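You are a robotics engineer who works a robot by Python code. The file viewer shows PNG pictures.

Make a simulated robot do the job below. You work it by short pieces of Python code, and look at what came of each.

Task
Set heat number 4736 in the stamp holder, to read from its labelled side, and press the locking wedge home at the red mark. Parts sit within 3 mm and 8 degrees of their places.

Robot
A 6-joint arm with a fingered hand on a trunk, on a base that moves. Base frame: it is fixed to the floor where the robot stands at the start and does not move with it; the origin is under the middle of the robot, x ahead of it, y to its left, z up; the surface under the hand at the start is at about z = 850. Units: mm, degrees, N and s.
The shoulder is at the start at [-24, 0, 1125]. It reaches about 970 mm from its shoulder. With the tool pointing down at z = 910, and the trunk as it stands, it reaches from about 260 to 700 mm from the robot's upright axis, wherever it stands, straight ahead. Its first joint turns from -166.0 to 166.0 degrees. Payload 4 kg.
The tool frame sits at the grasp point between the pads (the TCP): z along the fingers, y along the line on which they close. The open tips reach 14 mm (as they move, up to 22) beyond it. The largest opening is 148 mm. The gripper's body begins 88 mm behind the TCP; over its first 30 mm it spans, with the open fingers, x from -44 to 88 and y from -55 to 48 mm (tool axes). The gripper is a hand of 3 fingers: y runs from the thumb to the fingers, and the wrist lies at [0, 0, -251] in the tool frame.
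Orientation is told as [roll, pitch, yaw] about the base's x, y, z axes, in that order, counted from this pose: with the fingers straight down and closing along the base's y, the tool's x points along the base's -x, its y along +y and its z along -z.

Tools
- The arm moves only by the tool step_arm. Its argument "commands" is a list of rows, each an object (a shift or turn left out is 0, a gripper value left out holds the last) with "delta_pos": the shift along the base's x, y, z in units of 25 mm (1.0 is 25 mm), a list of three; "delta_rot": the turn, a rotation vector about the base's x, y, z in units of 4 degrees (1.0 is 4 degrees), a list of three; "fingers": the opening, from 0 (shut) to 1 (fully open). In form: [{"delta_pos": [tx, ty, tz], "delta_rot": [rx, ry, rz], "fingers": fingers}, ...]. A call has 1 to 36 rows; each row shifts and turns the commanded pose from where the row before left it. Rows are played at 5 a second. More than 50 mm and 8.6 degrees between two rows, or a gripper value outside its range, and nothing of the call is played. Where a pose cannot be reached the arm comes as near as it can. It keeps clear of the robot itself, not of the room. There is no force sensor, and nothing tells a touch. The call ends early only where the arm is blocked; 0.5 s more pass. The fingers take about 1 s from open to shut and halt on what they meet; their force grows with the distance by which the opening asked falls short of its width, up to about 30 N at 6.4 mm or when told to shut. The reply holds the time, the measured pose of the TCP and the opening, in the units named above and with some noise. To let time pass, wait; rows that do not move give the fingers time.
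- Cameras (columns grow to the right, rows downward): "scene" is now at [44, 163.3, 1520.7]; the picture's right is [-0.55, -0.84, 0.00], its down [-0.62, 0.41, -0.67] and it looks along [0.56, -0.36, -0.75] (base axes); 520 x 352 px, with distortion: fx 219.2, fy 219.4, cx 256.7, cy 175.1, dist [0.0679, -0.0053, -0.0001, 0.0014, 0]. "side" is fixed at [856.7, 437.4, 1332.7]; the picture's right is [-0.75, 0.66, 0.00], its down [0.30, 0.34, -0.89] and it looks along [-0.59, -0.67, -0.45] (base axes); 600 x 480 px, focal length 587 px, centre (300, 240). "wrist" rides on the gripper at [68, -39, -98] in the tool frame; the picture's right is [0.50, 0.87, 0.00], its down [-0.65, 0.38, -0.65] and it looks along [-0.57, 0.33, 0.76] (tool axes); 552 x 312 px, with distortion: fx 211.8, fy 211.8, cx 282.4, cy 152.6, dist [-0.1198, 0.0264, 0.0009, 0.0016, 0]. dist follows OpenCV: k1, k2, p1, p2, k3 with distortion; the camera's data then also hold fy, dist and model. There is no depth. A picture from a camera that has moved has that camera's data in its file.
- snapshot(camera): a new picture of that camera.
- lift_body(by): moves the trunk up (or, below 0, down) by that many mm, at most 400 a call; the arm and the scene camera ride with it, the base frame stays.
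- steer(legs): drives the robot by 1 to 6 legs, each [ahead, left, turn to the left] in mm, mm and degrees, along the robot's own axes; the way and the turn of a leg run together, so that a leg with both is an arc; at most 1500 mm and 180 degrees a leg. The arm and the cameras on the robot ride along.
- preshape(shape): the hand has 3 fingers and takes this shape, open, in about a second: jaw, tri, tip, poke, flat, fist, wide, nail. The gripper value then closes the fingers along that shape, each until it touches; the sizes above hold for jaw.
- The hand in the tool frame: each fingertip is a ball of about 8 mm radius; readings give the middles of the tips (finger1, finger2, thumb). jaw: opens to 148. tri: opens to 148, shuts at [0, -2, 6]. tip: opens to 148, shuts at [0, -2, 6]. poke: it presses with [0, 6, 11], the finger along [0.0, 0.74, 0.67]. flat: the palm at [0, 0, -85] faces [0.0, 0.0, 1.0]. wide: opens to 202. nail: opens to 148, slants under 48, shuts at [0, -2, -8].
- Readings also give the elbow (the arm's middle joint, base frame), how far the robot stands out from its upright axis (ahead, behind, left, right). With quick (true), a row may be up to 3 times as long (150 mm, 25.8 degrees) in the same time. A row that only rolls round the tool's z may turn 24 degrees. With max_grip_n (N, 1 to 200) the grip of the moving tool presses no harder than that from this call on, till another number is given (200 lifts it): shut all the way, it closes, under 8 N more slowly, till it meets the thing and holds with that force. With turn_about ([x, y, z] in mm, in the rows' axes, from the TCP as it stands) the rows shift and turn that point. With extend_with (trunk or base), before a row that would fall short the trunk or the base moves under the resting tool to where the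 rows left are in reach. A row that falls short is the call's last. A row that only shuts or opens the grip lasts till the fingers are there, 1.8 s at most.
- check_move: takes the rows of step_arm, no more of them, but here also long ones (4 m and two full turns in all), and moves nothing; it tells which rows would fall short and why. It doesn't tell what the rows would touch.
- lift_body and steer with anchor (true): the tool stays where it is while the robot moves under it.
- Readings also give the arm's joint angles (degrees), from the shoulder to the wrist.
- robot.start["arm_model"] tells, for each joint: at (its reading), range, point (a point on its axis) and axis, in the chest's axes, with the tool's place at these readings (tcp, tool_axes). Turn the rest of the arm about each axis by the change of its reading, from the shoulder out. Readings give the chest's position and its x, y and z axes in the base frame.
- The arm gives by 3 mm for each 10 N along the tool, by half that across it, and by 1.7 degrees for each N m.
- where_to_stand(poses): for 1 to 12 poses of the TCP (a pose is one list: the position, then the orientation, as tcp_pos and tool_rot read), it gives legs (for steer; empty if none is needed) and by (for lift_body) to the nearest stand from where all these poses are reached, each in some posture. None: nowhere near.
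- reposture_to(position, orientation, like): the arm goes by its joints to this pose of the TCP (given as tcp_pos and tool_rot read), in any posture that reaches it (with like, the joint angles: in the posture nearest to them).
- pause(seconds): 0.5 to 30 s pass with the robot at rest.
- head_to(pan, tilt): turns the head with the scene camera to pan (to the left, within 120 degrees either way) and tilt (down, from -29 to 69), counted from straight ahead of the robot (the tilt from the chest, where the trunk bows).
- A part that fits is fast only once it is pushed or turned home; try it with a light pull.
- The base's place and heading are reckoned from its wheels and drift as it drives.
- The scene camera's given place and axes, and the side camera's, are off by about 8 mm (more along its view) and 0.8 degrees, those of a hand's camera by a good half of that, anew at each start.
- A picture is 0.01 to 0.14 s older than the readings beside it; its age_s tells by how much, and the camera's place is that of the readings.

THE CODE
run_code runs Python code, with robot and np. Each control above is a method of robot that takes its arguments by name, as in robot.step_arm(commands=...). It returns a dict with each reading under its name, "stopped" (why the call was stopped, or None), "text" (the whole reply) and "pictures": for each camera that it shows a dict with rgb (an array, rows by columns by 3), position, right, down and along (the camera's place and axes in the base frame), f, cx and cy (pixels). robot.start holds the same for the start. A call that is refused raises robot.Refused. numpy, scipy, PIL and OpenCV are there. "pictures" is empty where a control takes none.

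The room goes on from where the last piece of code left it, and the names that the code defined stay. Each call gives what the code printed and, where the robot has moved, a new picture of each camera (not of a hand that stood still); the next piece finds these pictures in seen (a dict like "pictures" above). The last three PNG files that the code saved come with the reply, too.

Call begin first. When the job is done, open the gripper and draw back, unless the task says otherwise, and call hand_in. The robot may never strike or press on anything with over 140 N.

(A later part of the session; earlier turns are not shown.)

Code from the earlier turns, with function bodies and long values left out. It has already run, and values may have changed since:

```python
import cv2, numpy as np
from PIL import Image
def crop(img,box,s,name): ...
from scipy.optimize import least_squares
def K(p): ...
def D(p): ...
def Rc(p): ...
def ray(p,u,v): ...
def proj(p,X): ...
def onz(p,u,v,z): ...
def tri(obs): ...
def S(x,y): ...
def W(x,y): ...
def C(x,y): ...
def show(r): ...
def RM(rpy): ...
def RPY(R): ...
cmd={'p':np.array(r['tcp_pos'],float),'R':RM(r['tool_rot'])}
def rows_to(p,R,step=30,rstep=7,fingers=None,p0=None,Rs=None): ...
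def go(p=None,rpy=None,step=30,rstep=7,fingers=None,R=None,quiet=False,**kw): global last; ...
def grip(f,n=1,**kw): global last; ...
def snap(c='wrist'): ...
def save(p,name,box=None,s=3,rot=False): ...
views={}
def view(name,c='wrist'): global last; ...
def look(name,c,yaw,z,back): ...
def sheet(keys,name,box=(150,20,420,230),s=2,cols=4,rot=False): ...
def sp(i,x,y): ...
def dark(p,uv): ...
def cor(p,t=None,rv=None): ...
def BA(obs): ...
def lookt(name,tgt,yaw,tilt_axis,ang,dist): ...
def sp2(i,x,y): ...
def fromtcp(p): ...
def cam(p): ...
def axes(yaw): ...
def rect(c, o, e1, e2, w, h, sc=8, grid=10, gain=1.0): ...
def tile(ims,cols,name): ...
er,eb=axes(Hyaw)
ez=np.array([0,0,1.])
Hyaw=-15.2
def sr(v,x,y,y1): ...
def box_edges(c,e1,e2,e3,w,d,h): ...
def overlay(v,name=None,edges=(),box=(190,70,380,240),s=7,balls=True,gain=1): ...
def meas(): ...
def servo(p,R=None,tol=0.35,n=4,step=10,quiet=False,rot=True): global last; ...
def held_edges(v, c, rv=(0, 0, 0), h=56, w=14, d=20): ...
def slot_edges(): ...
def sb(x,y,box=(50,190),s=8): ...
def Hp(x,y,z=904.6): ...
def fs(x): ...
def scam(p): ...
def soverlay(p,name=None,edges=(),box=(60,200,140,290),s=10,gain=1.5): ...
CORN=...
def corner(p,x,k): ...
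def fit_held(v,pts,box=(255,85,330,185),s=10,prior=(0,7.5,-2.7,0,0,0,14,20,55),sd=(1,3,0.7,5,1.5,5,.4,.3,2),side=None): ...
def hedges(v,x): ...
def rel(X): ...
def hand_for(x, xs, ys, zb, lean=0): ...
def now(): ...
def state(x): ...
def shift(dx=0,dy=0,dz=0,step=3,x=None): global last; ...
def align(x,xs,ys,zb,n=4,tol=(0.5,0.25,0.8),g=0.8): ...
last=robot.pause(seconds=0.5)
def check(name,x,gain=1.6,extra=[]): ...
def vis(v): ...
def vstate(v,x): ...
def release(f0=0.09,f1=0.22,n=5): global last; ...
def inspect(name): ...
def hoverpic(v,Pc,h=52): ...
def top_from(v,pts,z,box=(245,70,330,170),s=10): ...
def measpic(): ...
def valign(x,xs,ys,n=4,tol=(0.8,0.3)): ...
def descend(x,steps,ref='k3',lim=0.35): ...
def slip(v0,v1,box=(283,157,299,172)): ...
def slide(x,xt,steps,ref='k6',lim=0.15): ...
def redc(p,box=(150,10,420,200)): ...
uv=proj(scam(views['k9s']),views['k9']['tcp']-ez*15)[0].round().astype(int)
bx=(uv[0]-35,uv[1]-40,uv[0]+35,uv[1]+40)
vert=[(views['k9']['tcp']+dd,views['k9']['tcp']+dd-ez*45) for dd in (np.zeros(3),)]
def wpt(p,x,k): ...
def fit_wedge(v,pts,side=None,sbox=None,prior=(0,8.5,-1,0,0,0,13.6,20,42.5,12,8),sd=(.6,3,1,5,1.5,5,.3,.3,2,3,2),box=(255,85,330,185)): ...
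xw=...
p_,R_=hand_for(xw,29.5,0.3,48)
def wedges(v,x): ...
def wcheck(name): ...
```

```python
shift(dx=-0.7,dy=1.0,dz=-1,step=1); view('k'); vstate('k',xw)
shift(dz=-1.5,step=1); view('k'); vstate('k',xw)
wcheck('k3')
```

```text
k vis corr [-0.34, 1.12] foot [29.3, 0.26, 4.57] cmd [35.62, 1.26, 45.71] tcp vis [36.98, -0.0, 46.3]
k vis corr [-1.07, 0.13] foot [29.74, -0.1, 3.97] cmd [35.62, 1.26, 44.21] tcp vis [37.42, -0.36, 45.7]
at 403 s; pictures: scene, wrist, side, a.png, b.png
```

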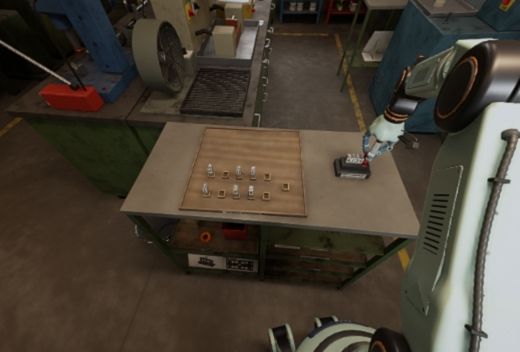

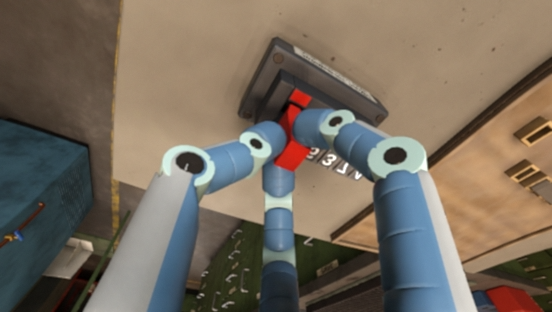

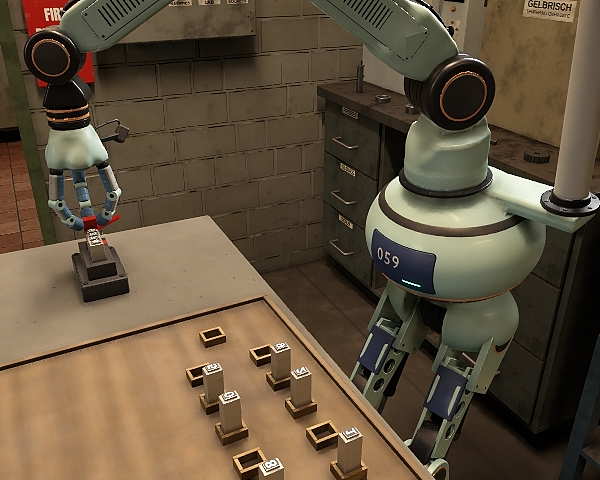

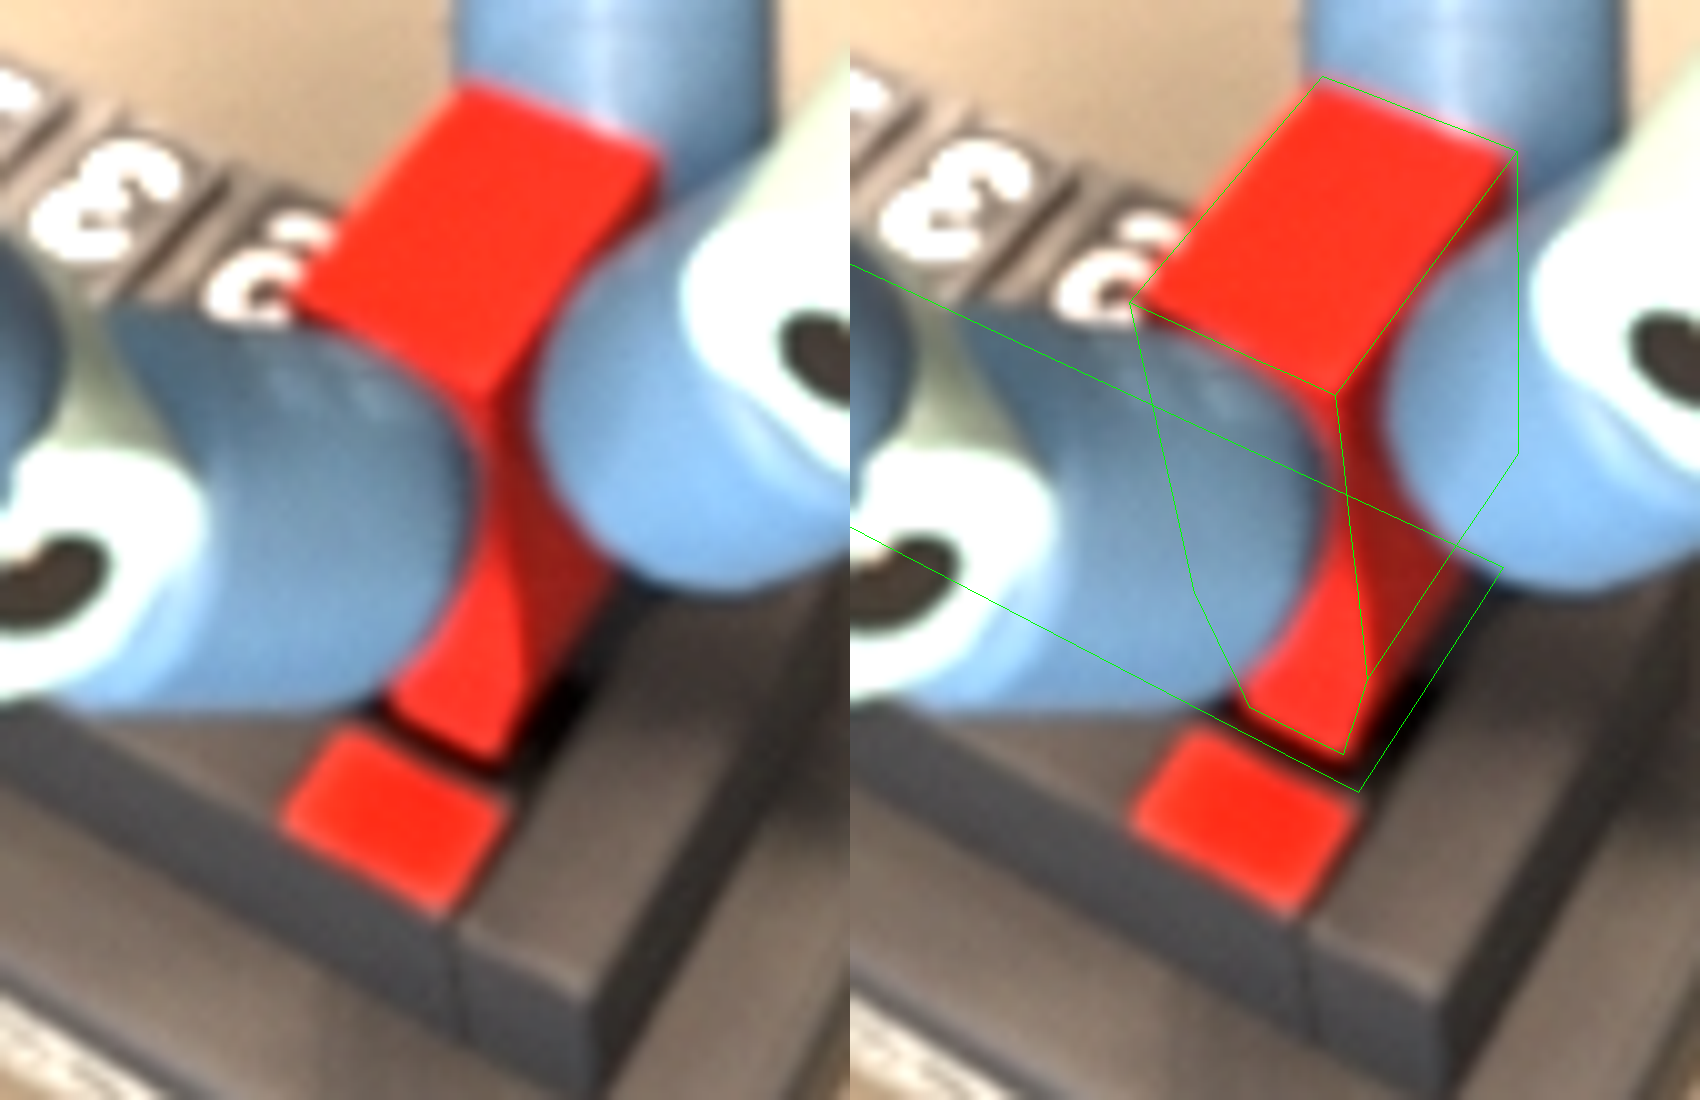

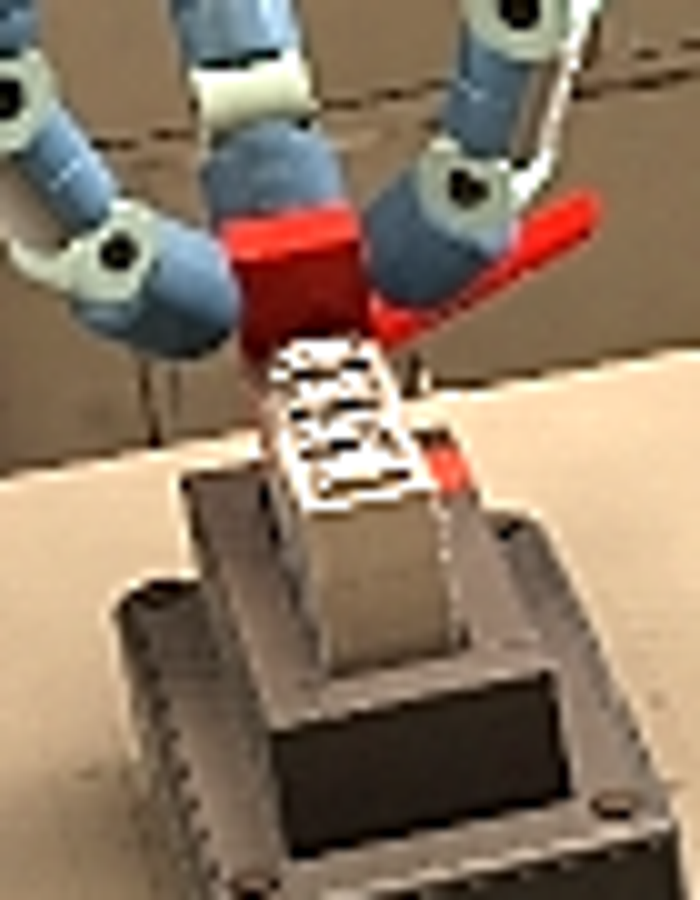

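```python
def wslip(v0,v1,box=(272,148,314,177)):
    def S_(v):
        g=views[v]['rgb'].astype(np.float32); s=(g[...,0]-g[...,1])/(g[...,0]+g[...,1]+20); return np.clip((s-0.25)/0.3,0,1).astype(np.float32)
    T=np.ascontiguousarray(S_(v0)[box[1]:box[3],box[0]:box[2]]); W_=np.float32([[1,0,box[0]],[0,1,box[1]]])
    try:
        cc,W2=cv2.findTransformECC(T,S_(v1),W_.copy(),cv2.MOTION_TRANSLATION,(3,100,1e-5),None,1)
        return np.round((W2[:,2]-W_[:,2]).astype(float),2).tolist(),round(cc,2)
    except Exception: return 'lost'
shift(dx=-0.9,dz=-1,step=1)
for dz in (2,2,3,3,3,3):
    shift(dz=-dz,step=1.5); view('k5'); s_=wslip('k3','k5'); print(np.round(rel(cmd['p']),1),np.round(rel(views['k5']['tcp']),1),s_,last['grip_width'])
    if s_=='lost' or np.abs(s_[0]).max()>0.9: break
wcheck('k6')
```

```text
[34.7  1.3 41.2] [36.5 -0.7 40.5] ([-0.02, 0.02], 1.0) 9.6
[34.7  1.3 39.2] [37.5  0.2 40.3] ([0.09, 0.05], 0.99) 9.7
[34.7  1.3 36.2] [35.7  1.4 36. ] ([-0.12, -0.17], 1.0) 9.0
[34.7  1.3 33.2] [36.6 -0.3 33.2] ([0.3, 0.04], 0.97) 8.9
[34.7  1.3 30.2] [36.3  1.4 30.1] ([0.2, -0.14], 0.99) 8.9
[34.7  1.3 27.2] [36.3 -0.2 27.7] ([0.82, 0.22], 0.96) 8.9
at 415 s; pictures: scene, wrist, side, a.png, b.png
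```

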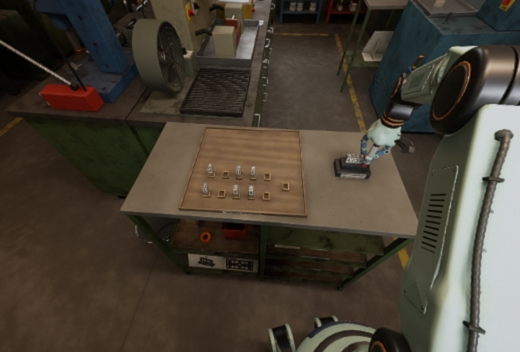

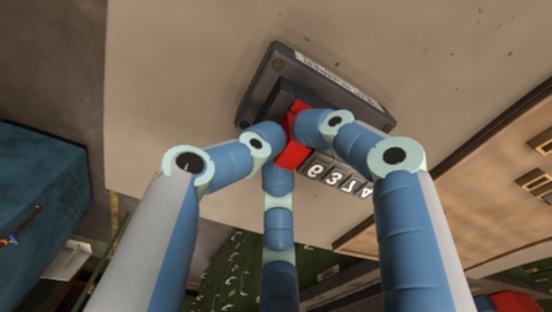

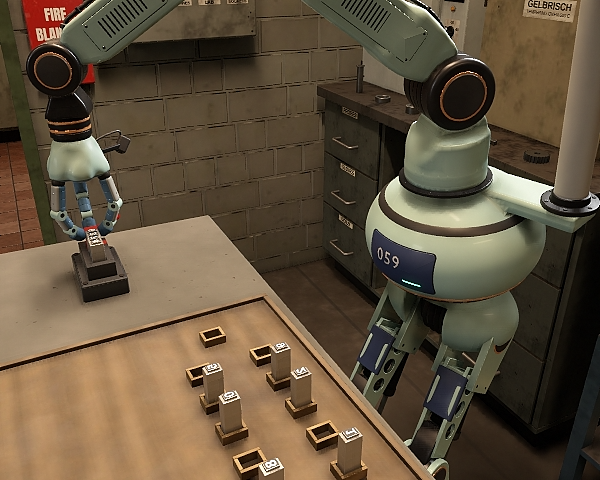

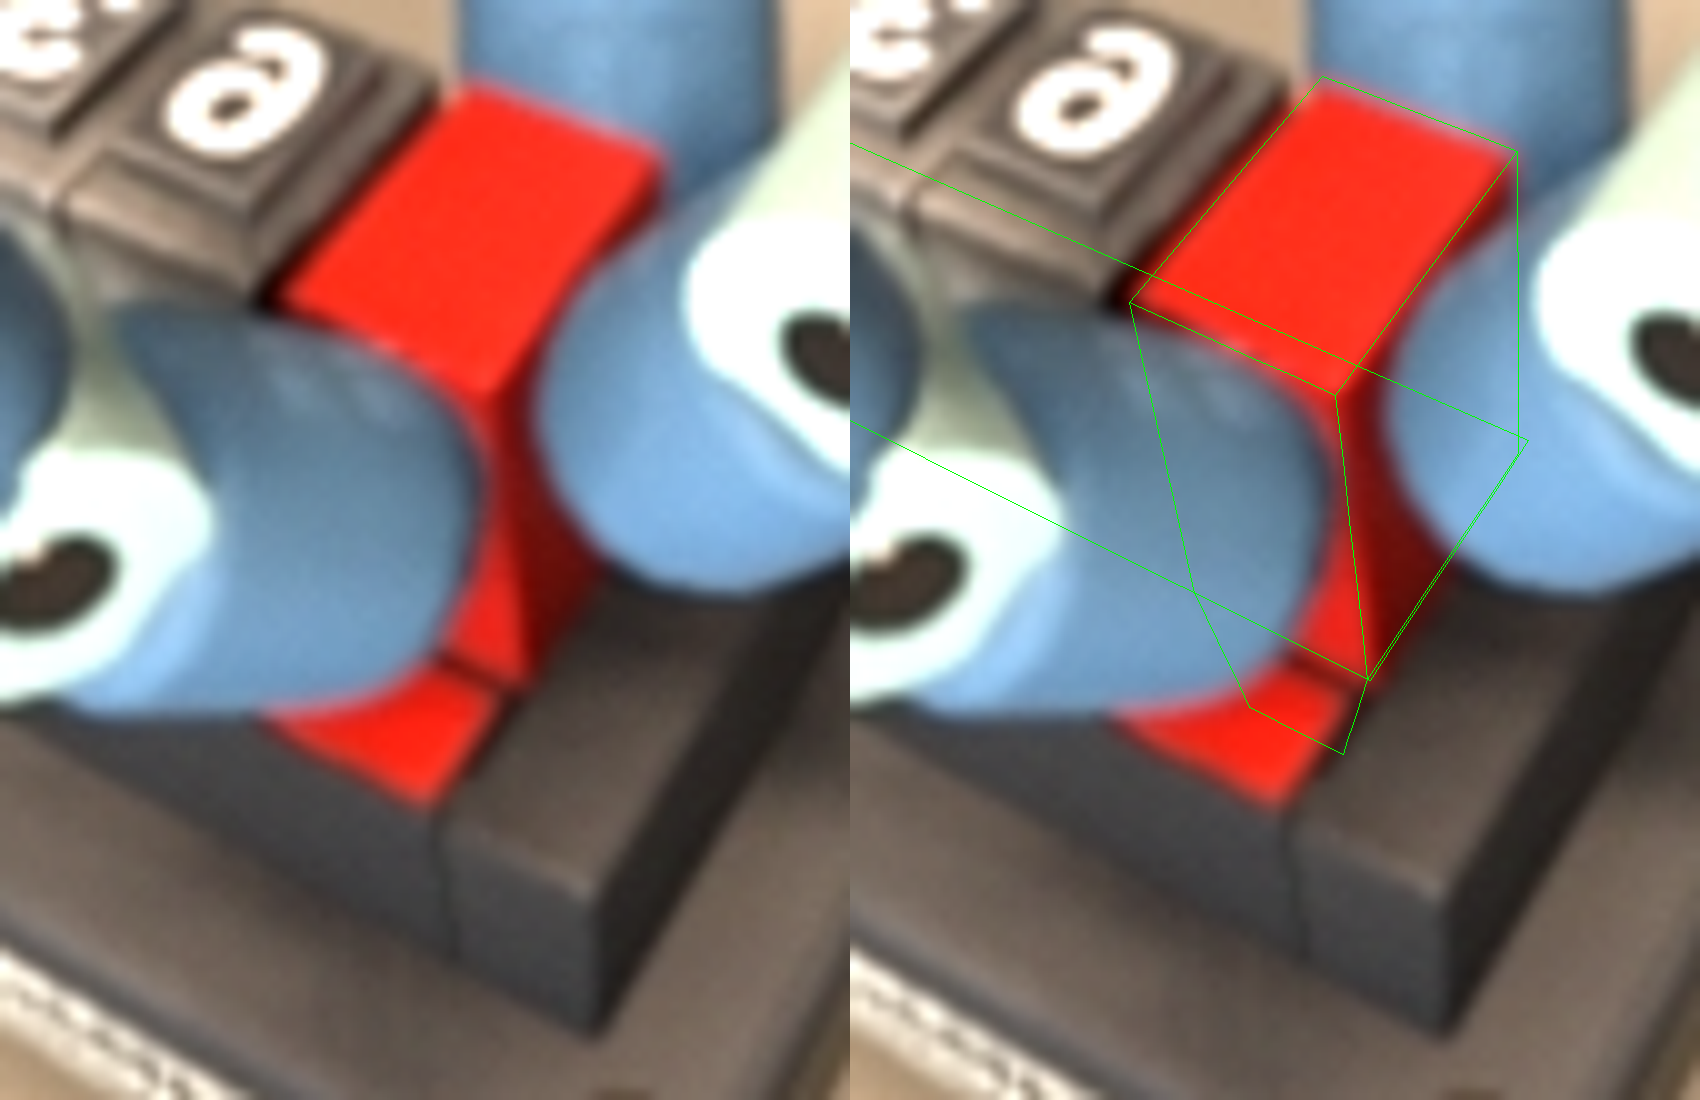

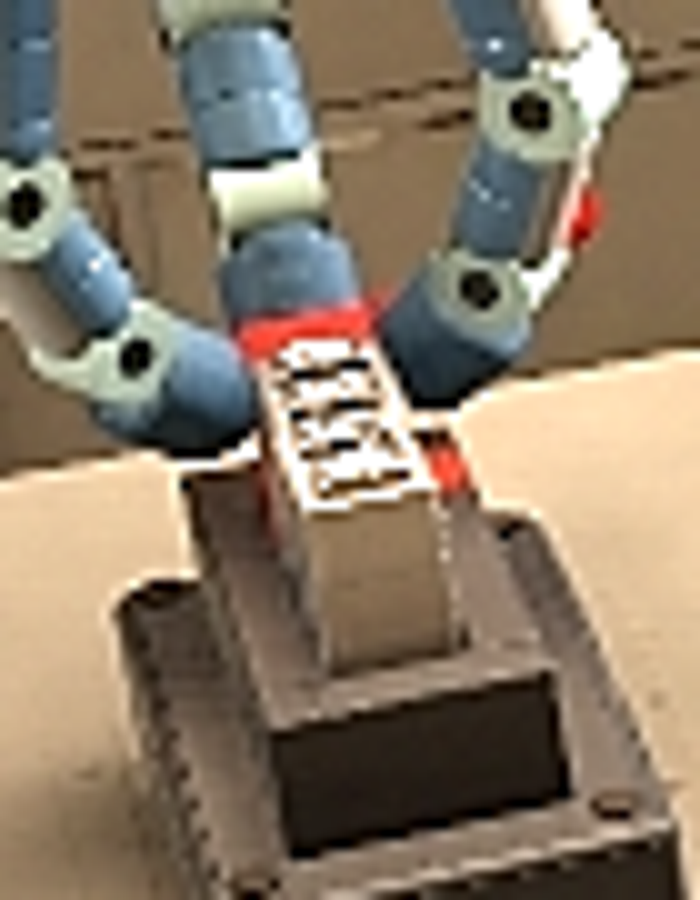

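```python
keys=[]
for i,dz in enumerate((2.5,2.5,2,2)):
    shift(dx=-0.15,dz=-dz,step=1.5); k='m%d'%i; view(k); keys.append(k); s_=wslip('k6',k,box=(272,160,292,176)); print(np.round(rel(cmd['p']),1),np.round(rel(views[k]['tcp']),1),s_,last['grip_width'],last['fingertips'])
    if s_=='lost' or np.abs(s_[0]).max()>1.2: break
tile([overlay(k,None,wedges(k,xw)[:4],box=(255,85,340,180),s=6,balls=False,gain=1.5) for k in ['k6']+keys],3,'a.png')
soverlay(snap('side'),'b.png',(),box=(60,195,130,285));
```

```text
[34.6  1.3 24.7] [35.3  1.  25.4] ([0.04, -0.06], 1.0) 8.9 [[16.7, 6.6, 4.6], [-16.6, 7.1, 4.4], [-0.2, -5.6, 5.0]]
[34.4  1.3 22.2] [36.1 -0.1 22.8] ([0.25, -0.0], 1.0) 9.6 [[16.7, 6.6, 4.6], [-15.1, 6.4, 4.2], [-0.2, -5.6, 5.0]]
[34.3  1.3 20.2] [35.8  0.4 20.5] ([0.66, 0.35], 1.0) 10.0 [[16.2, 6.2, 4.8], [-15.1, 6.4, 4.2], [-0.2, -5.6, 5.0]]
[34.1  1.3 18.2] [35.6 -0.6 19. ] ([0.42, 0.23], 1.0) 9.5 [[16.0, 7.4, 4.7], [-16.2, 6.3, 5.0], [-0.3, -4.2, 4.8]]
at 422 s; pictures: scene, wrist, side, a.png, b.png
```

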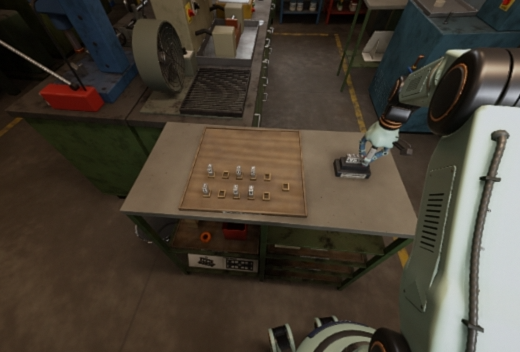

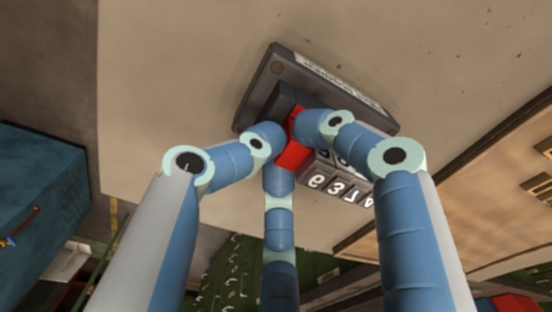

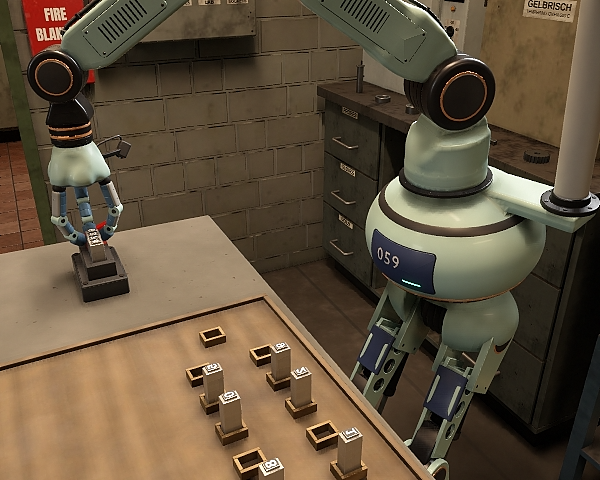

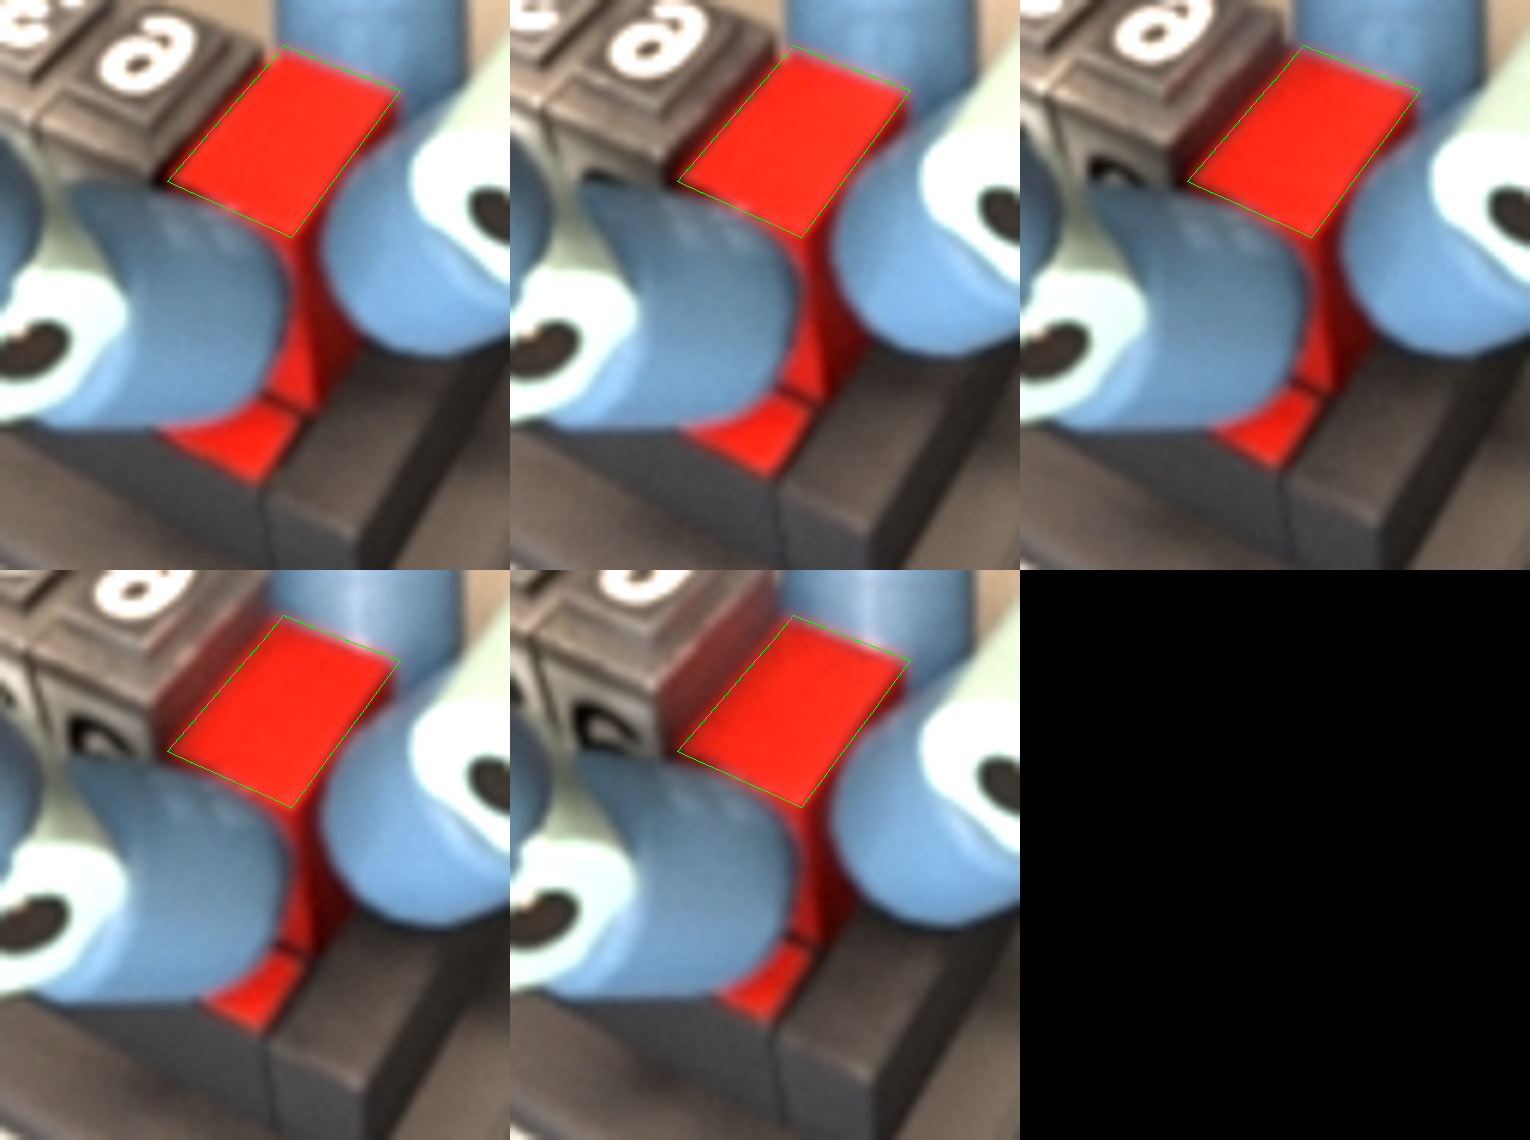

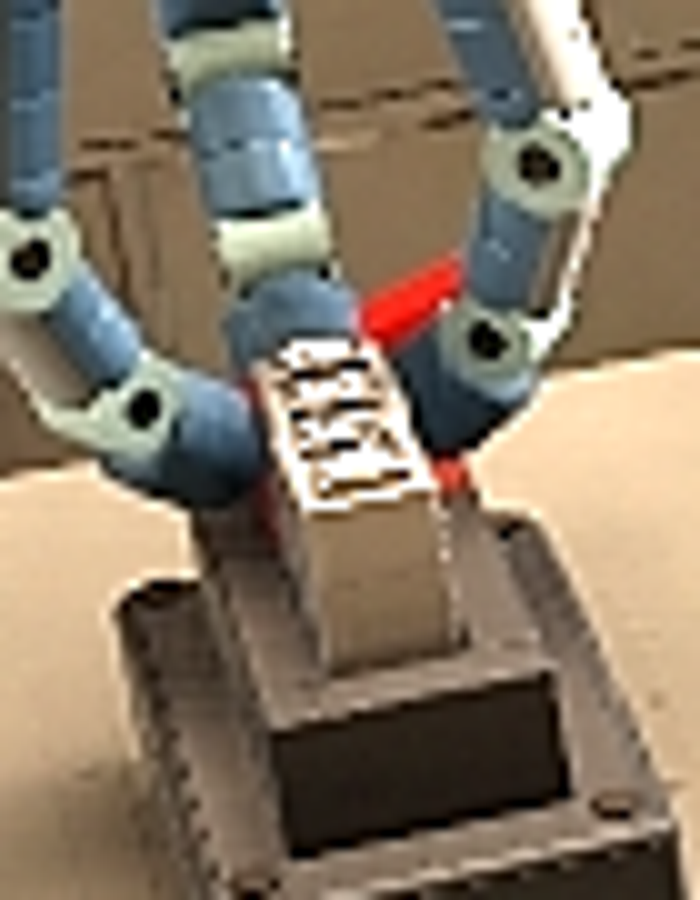

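```python
keys=[]
for i,dz in enumerate((1.5,1.5,1.5)):
    shift(dz=-dz,step=1.5); k='n%d'%i; view(k); keys.append(k); s_=wslip('m3',k,box=(272,160,292,176)); print(np.round(rel(cmd['p']),1),np.round(rel(views[k]['tcp']),1),s_,last['grip_width'],last['fingertips'],last['tool_rot'])
    if s_=='lost' or np.abs(s_[0]).max()>1.2: break
tile([overlay(k,None,wedges(k,xw)[:4],box=(255,90,340,195),s=7,balls=False,gain=1.5) for k in ['m3']+keys],2,'a.png')
soverlay(snap('side'),'b.png',(),box=(60,195,130,285));
```

```text
[34.1  1.3 16.7] [34.9  1.  17.1] ([-0.19, 0.26], 1.0) 9.5 [[16.0, 7.4, 4.7], [-16.2, 6.3, 5.0], [-0.3, -4.2, 4.8]] [1.4, 0.9, -15.3]
[34.1  1.3 15.2] [34.9  0.9 16.8] ([-0.22, 0.59], 1.0) 9.5 [[14.5, 7.0, 4.8], [-16.2, 6.3, 5.0], [-0.3, -4.2, 4.8]] [1.4, 0.8, -15.3]
[34.1  1.3 13.7] [36.5  0.2 15.5] ([-1.48, 0.77], 1.0) 9.7 [[14.7, 5.6, 4.0], [-16.2, 6.3, 5.0], [0.0, -5.4, 4.5]] [1.4, 0.7, -15.3]
at 427 s; pictures: scene, wrist, side, a.png, b.png
```

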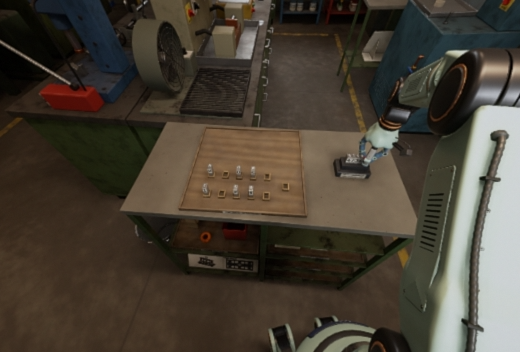

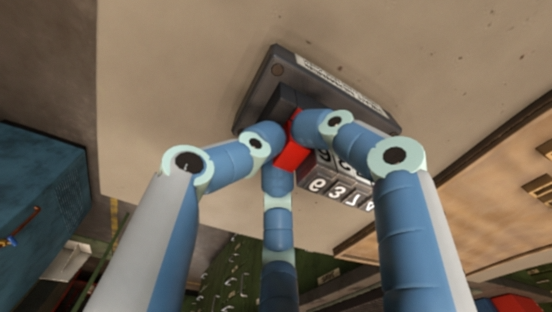

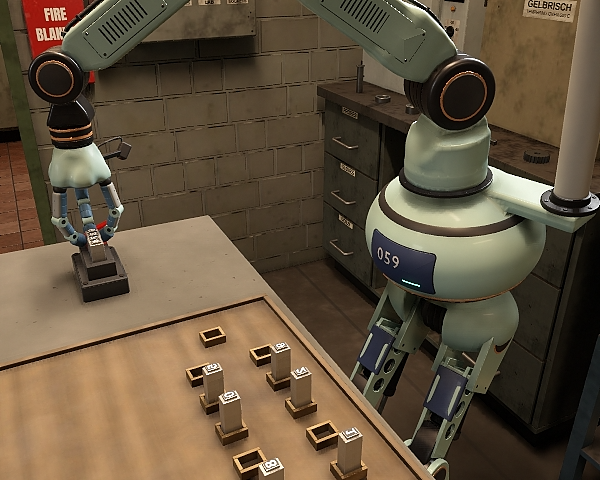

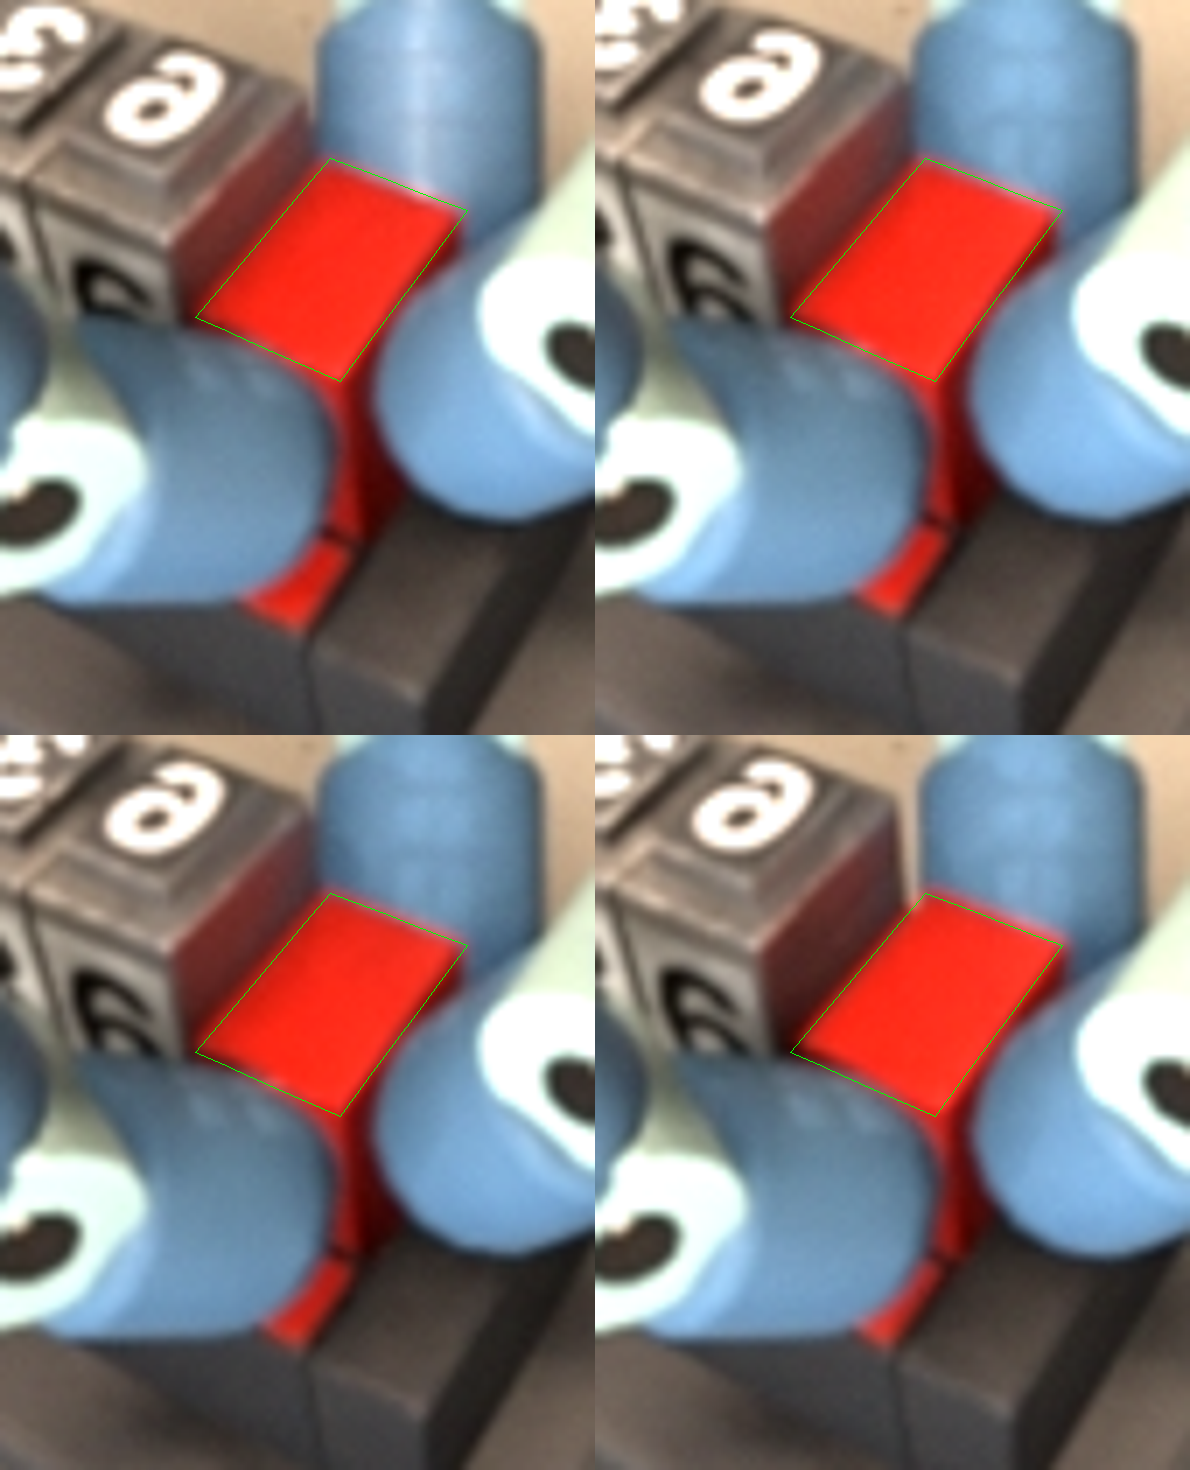

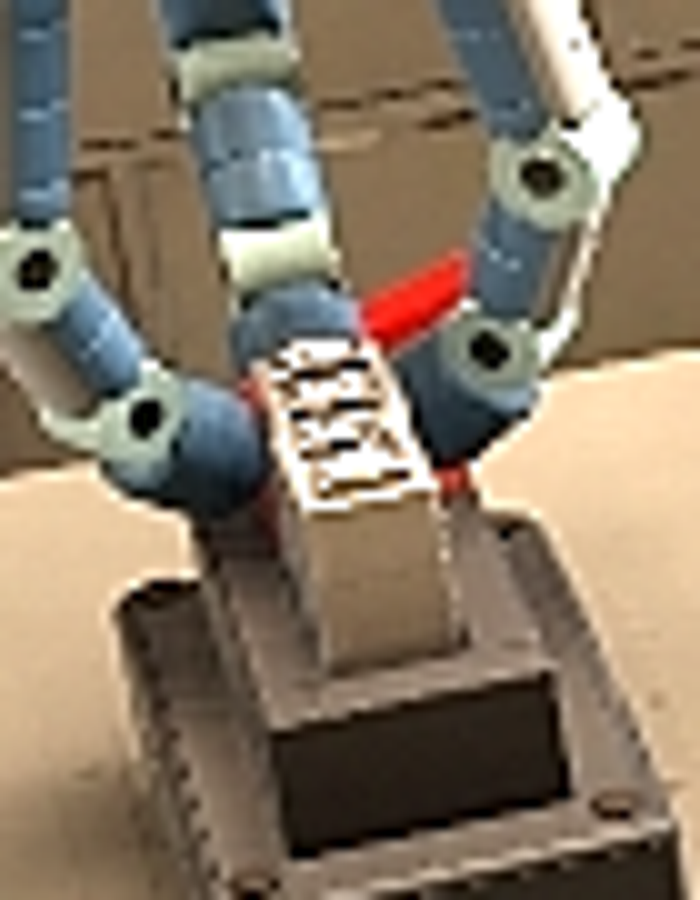

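```python
shift(dz=2.5,step=1.5)
release()
go(cmd['p']+ez*45,step=5)
grip(0.6)
c=inspect('i5')
tile([rect(c,Hp(0,-9.5,915),er,ez,100,50,sc=12,gain=1.1),rect(c,Hp(0,0,923),er,eb,100,50,sc=12,gain=1.1)],1,'a.png')
```

```text
released 32.2 [[20.6, 11.8, 6.3], [-20.0, 12.0, 5.6], [-0.3, -23.6, 6.0]]
cmd [ 546.5 -427.7  965.8] [  1.6   1.2 -15.1] meas [544.2, -429.6, 965.8] [1.5, 0.9, -15.3] grip 32.2
grip 0.6 88.4 [[45.1, 25.9, 6.2], [-44.7, 26.3, 5.7], [0.0, -51.9, 6.4]] [544.0, -429.5, 965.9] [1.5, 0.9, -15.3]
cmd [ 539.8 -390.6  966.6] [  0.    0.  -45.2] meas [537.2, -391.1, 967.2] [-0.2, -0.2, -45.6] grip 88.5
vis [-7.5  3.9  0. ]
at 436 s; pictures: scene, wrist, side, a.png
```

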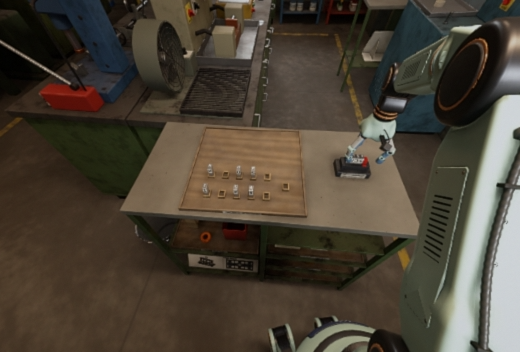

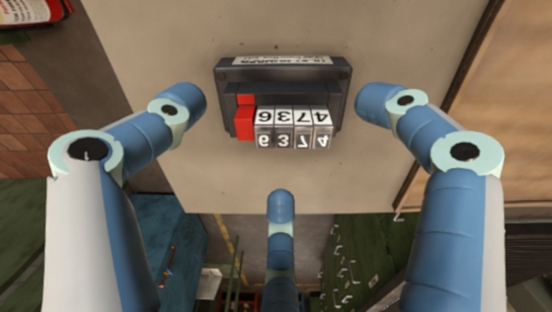

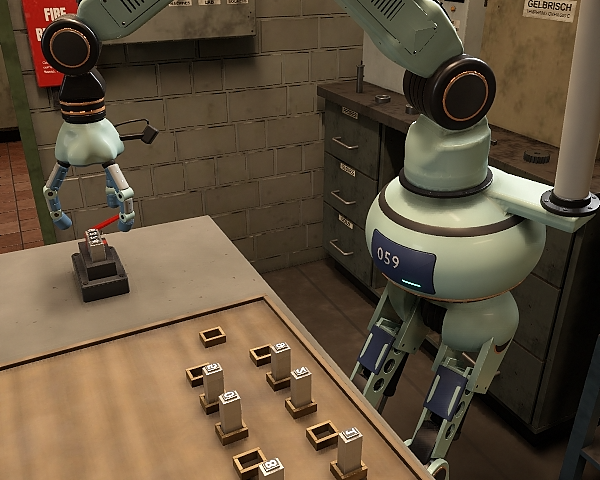

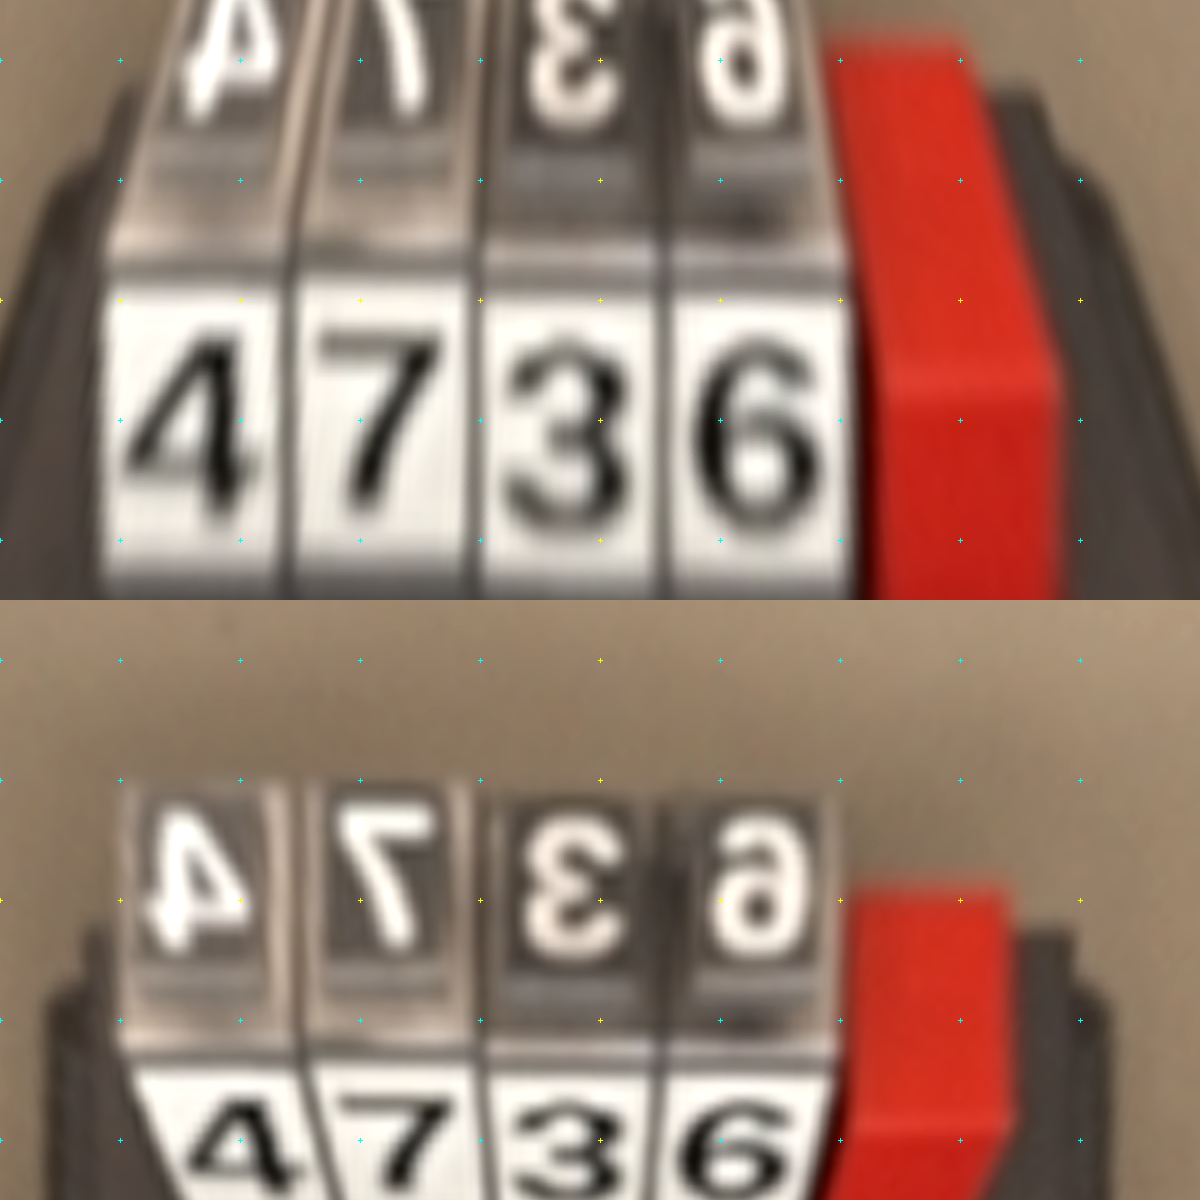

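```python
def reg(name,ref='i4'):
    c=cam(name); cr=views[ref]['c']
    T=rect(cr,Hp(-8,0,933),er,eb,52,18,sc=4,grid=0).astype(np.float32).mean(2)
    for it in range(2):
        I=rect(c,Hp(-8,0,933),er,eb,72,38,sc=4,grid=0).astype(np.float32).mean(2)
        r_=cv2.matchTemplate(I,T,cv2.TM_CCOEFF_NORMED); j,i=np.unravel_index(r_.argmax(),r_.shape)
        cc,W2=cv2.findTransformECC(T,I,np.float32([[1,0,i],[0,1,j]]),cv2.MOTION_TRANSLATION,(3,100,1e-5),None,1)
        dx=(W2[0,2]-40)/4; dy=-(W2[1,2]-40)/4; c['position']=c['position']-er*dx-eb*dy
    print('reg',cc,c['position']-cam(name)['position']); views[name]['c']=c; return c
c=reg('i5')
tile([rect(c,Hp(0,-9.8,915),er,ez,100,50,sc=12,gain=1.1),rect(c,Hp(0,0,923),er,eb,100,50,sc=12,gain=1.1)],1,'a.png')
# a flatter view from the front for heights
lookt('f1',Hp(15,0,915),Hyaw-30,-er,-22,290)
c=cam('f1')
Image.fromarray(rect(c,Hp(0,-9.8,915),er,ez,100,60,sc=12,gain=1.1,grid=5)).save('b.png')
```

```text
reg 0.9634837100878321 [ 1.  -0.4  0. ]
f1 [ 405.2 -370.   986.3] lowest tip 965.3705688586596
cmd [ 405.2 -370.   986.3] [ 11.4 -18.9 -47.1] meas [402.9, -371.7, 987.8] [11.4, -19.3, -47.5] grip 88.8
at 437 s; pictures: scene, wrist, side, a.png, b.png
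```

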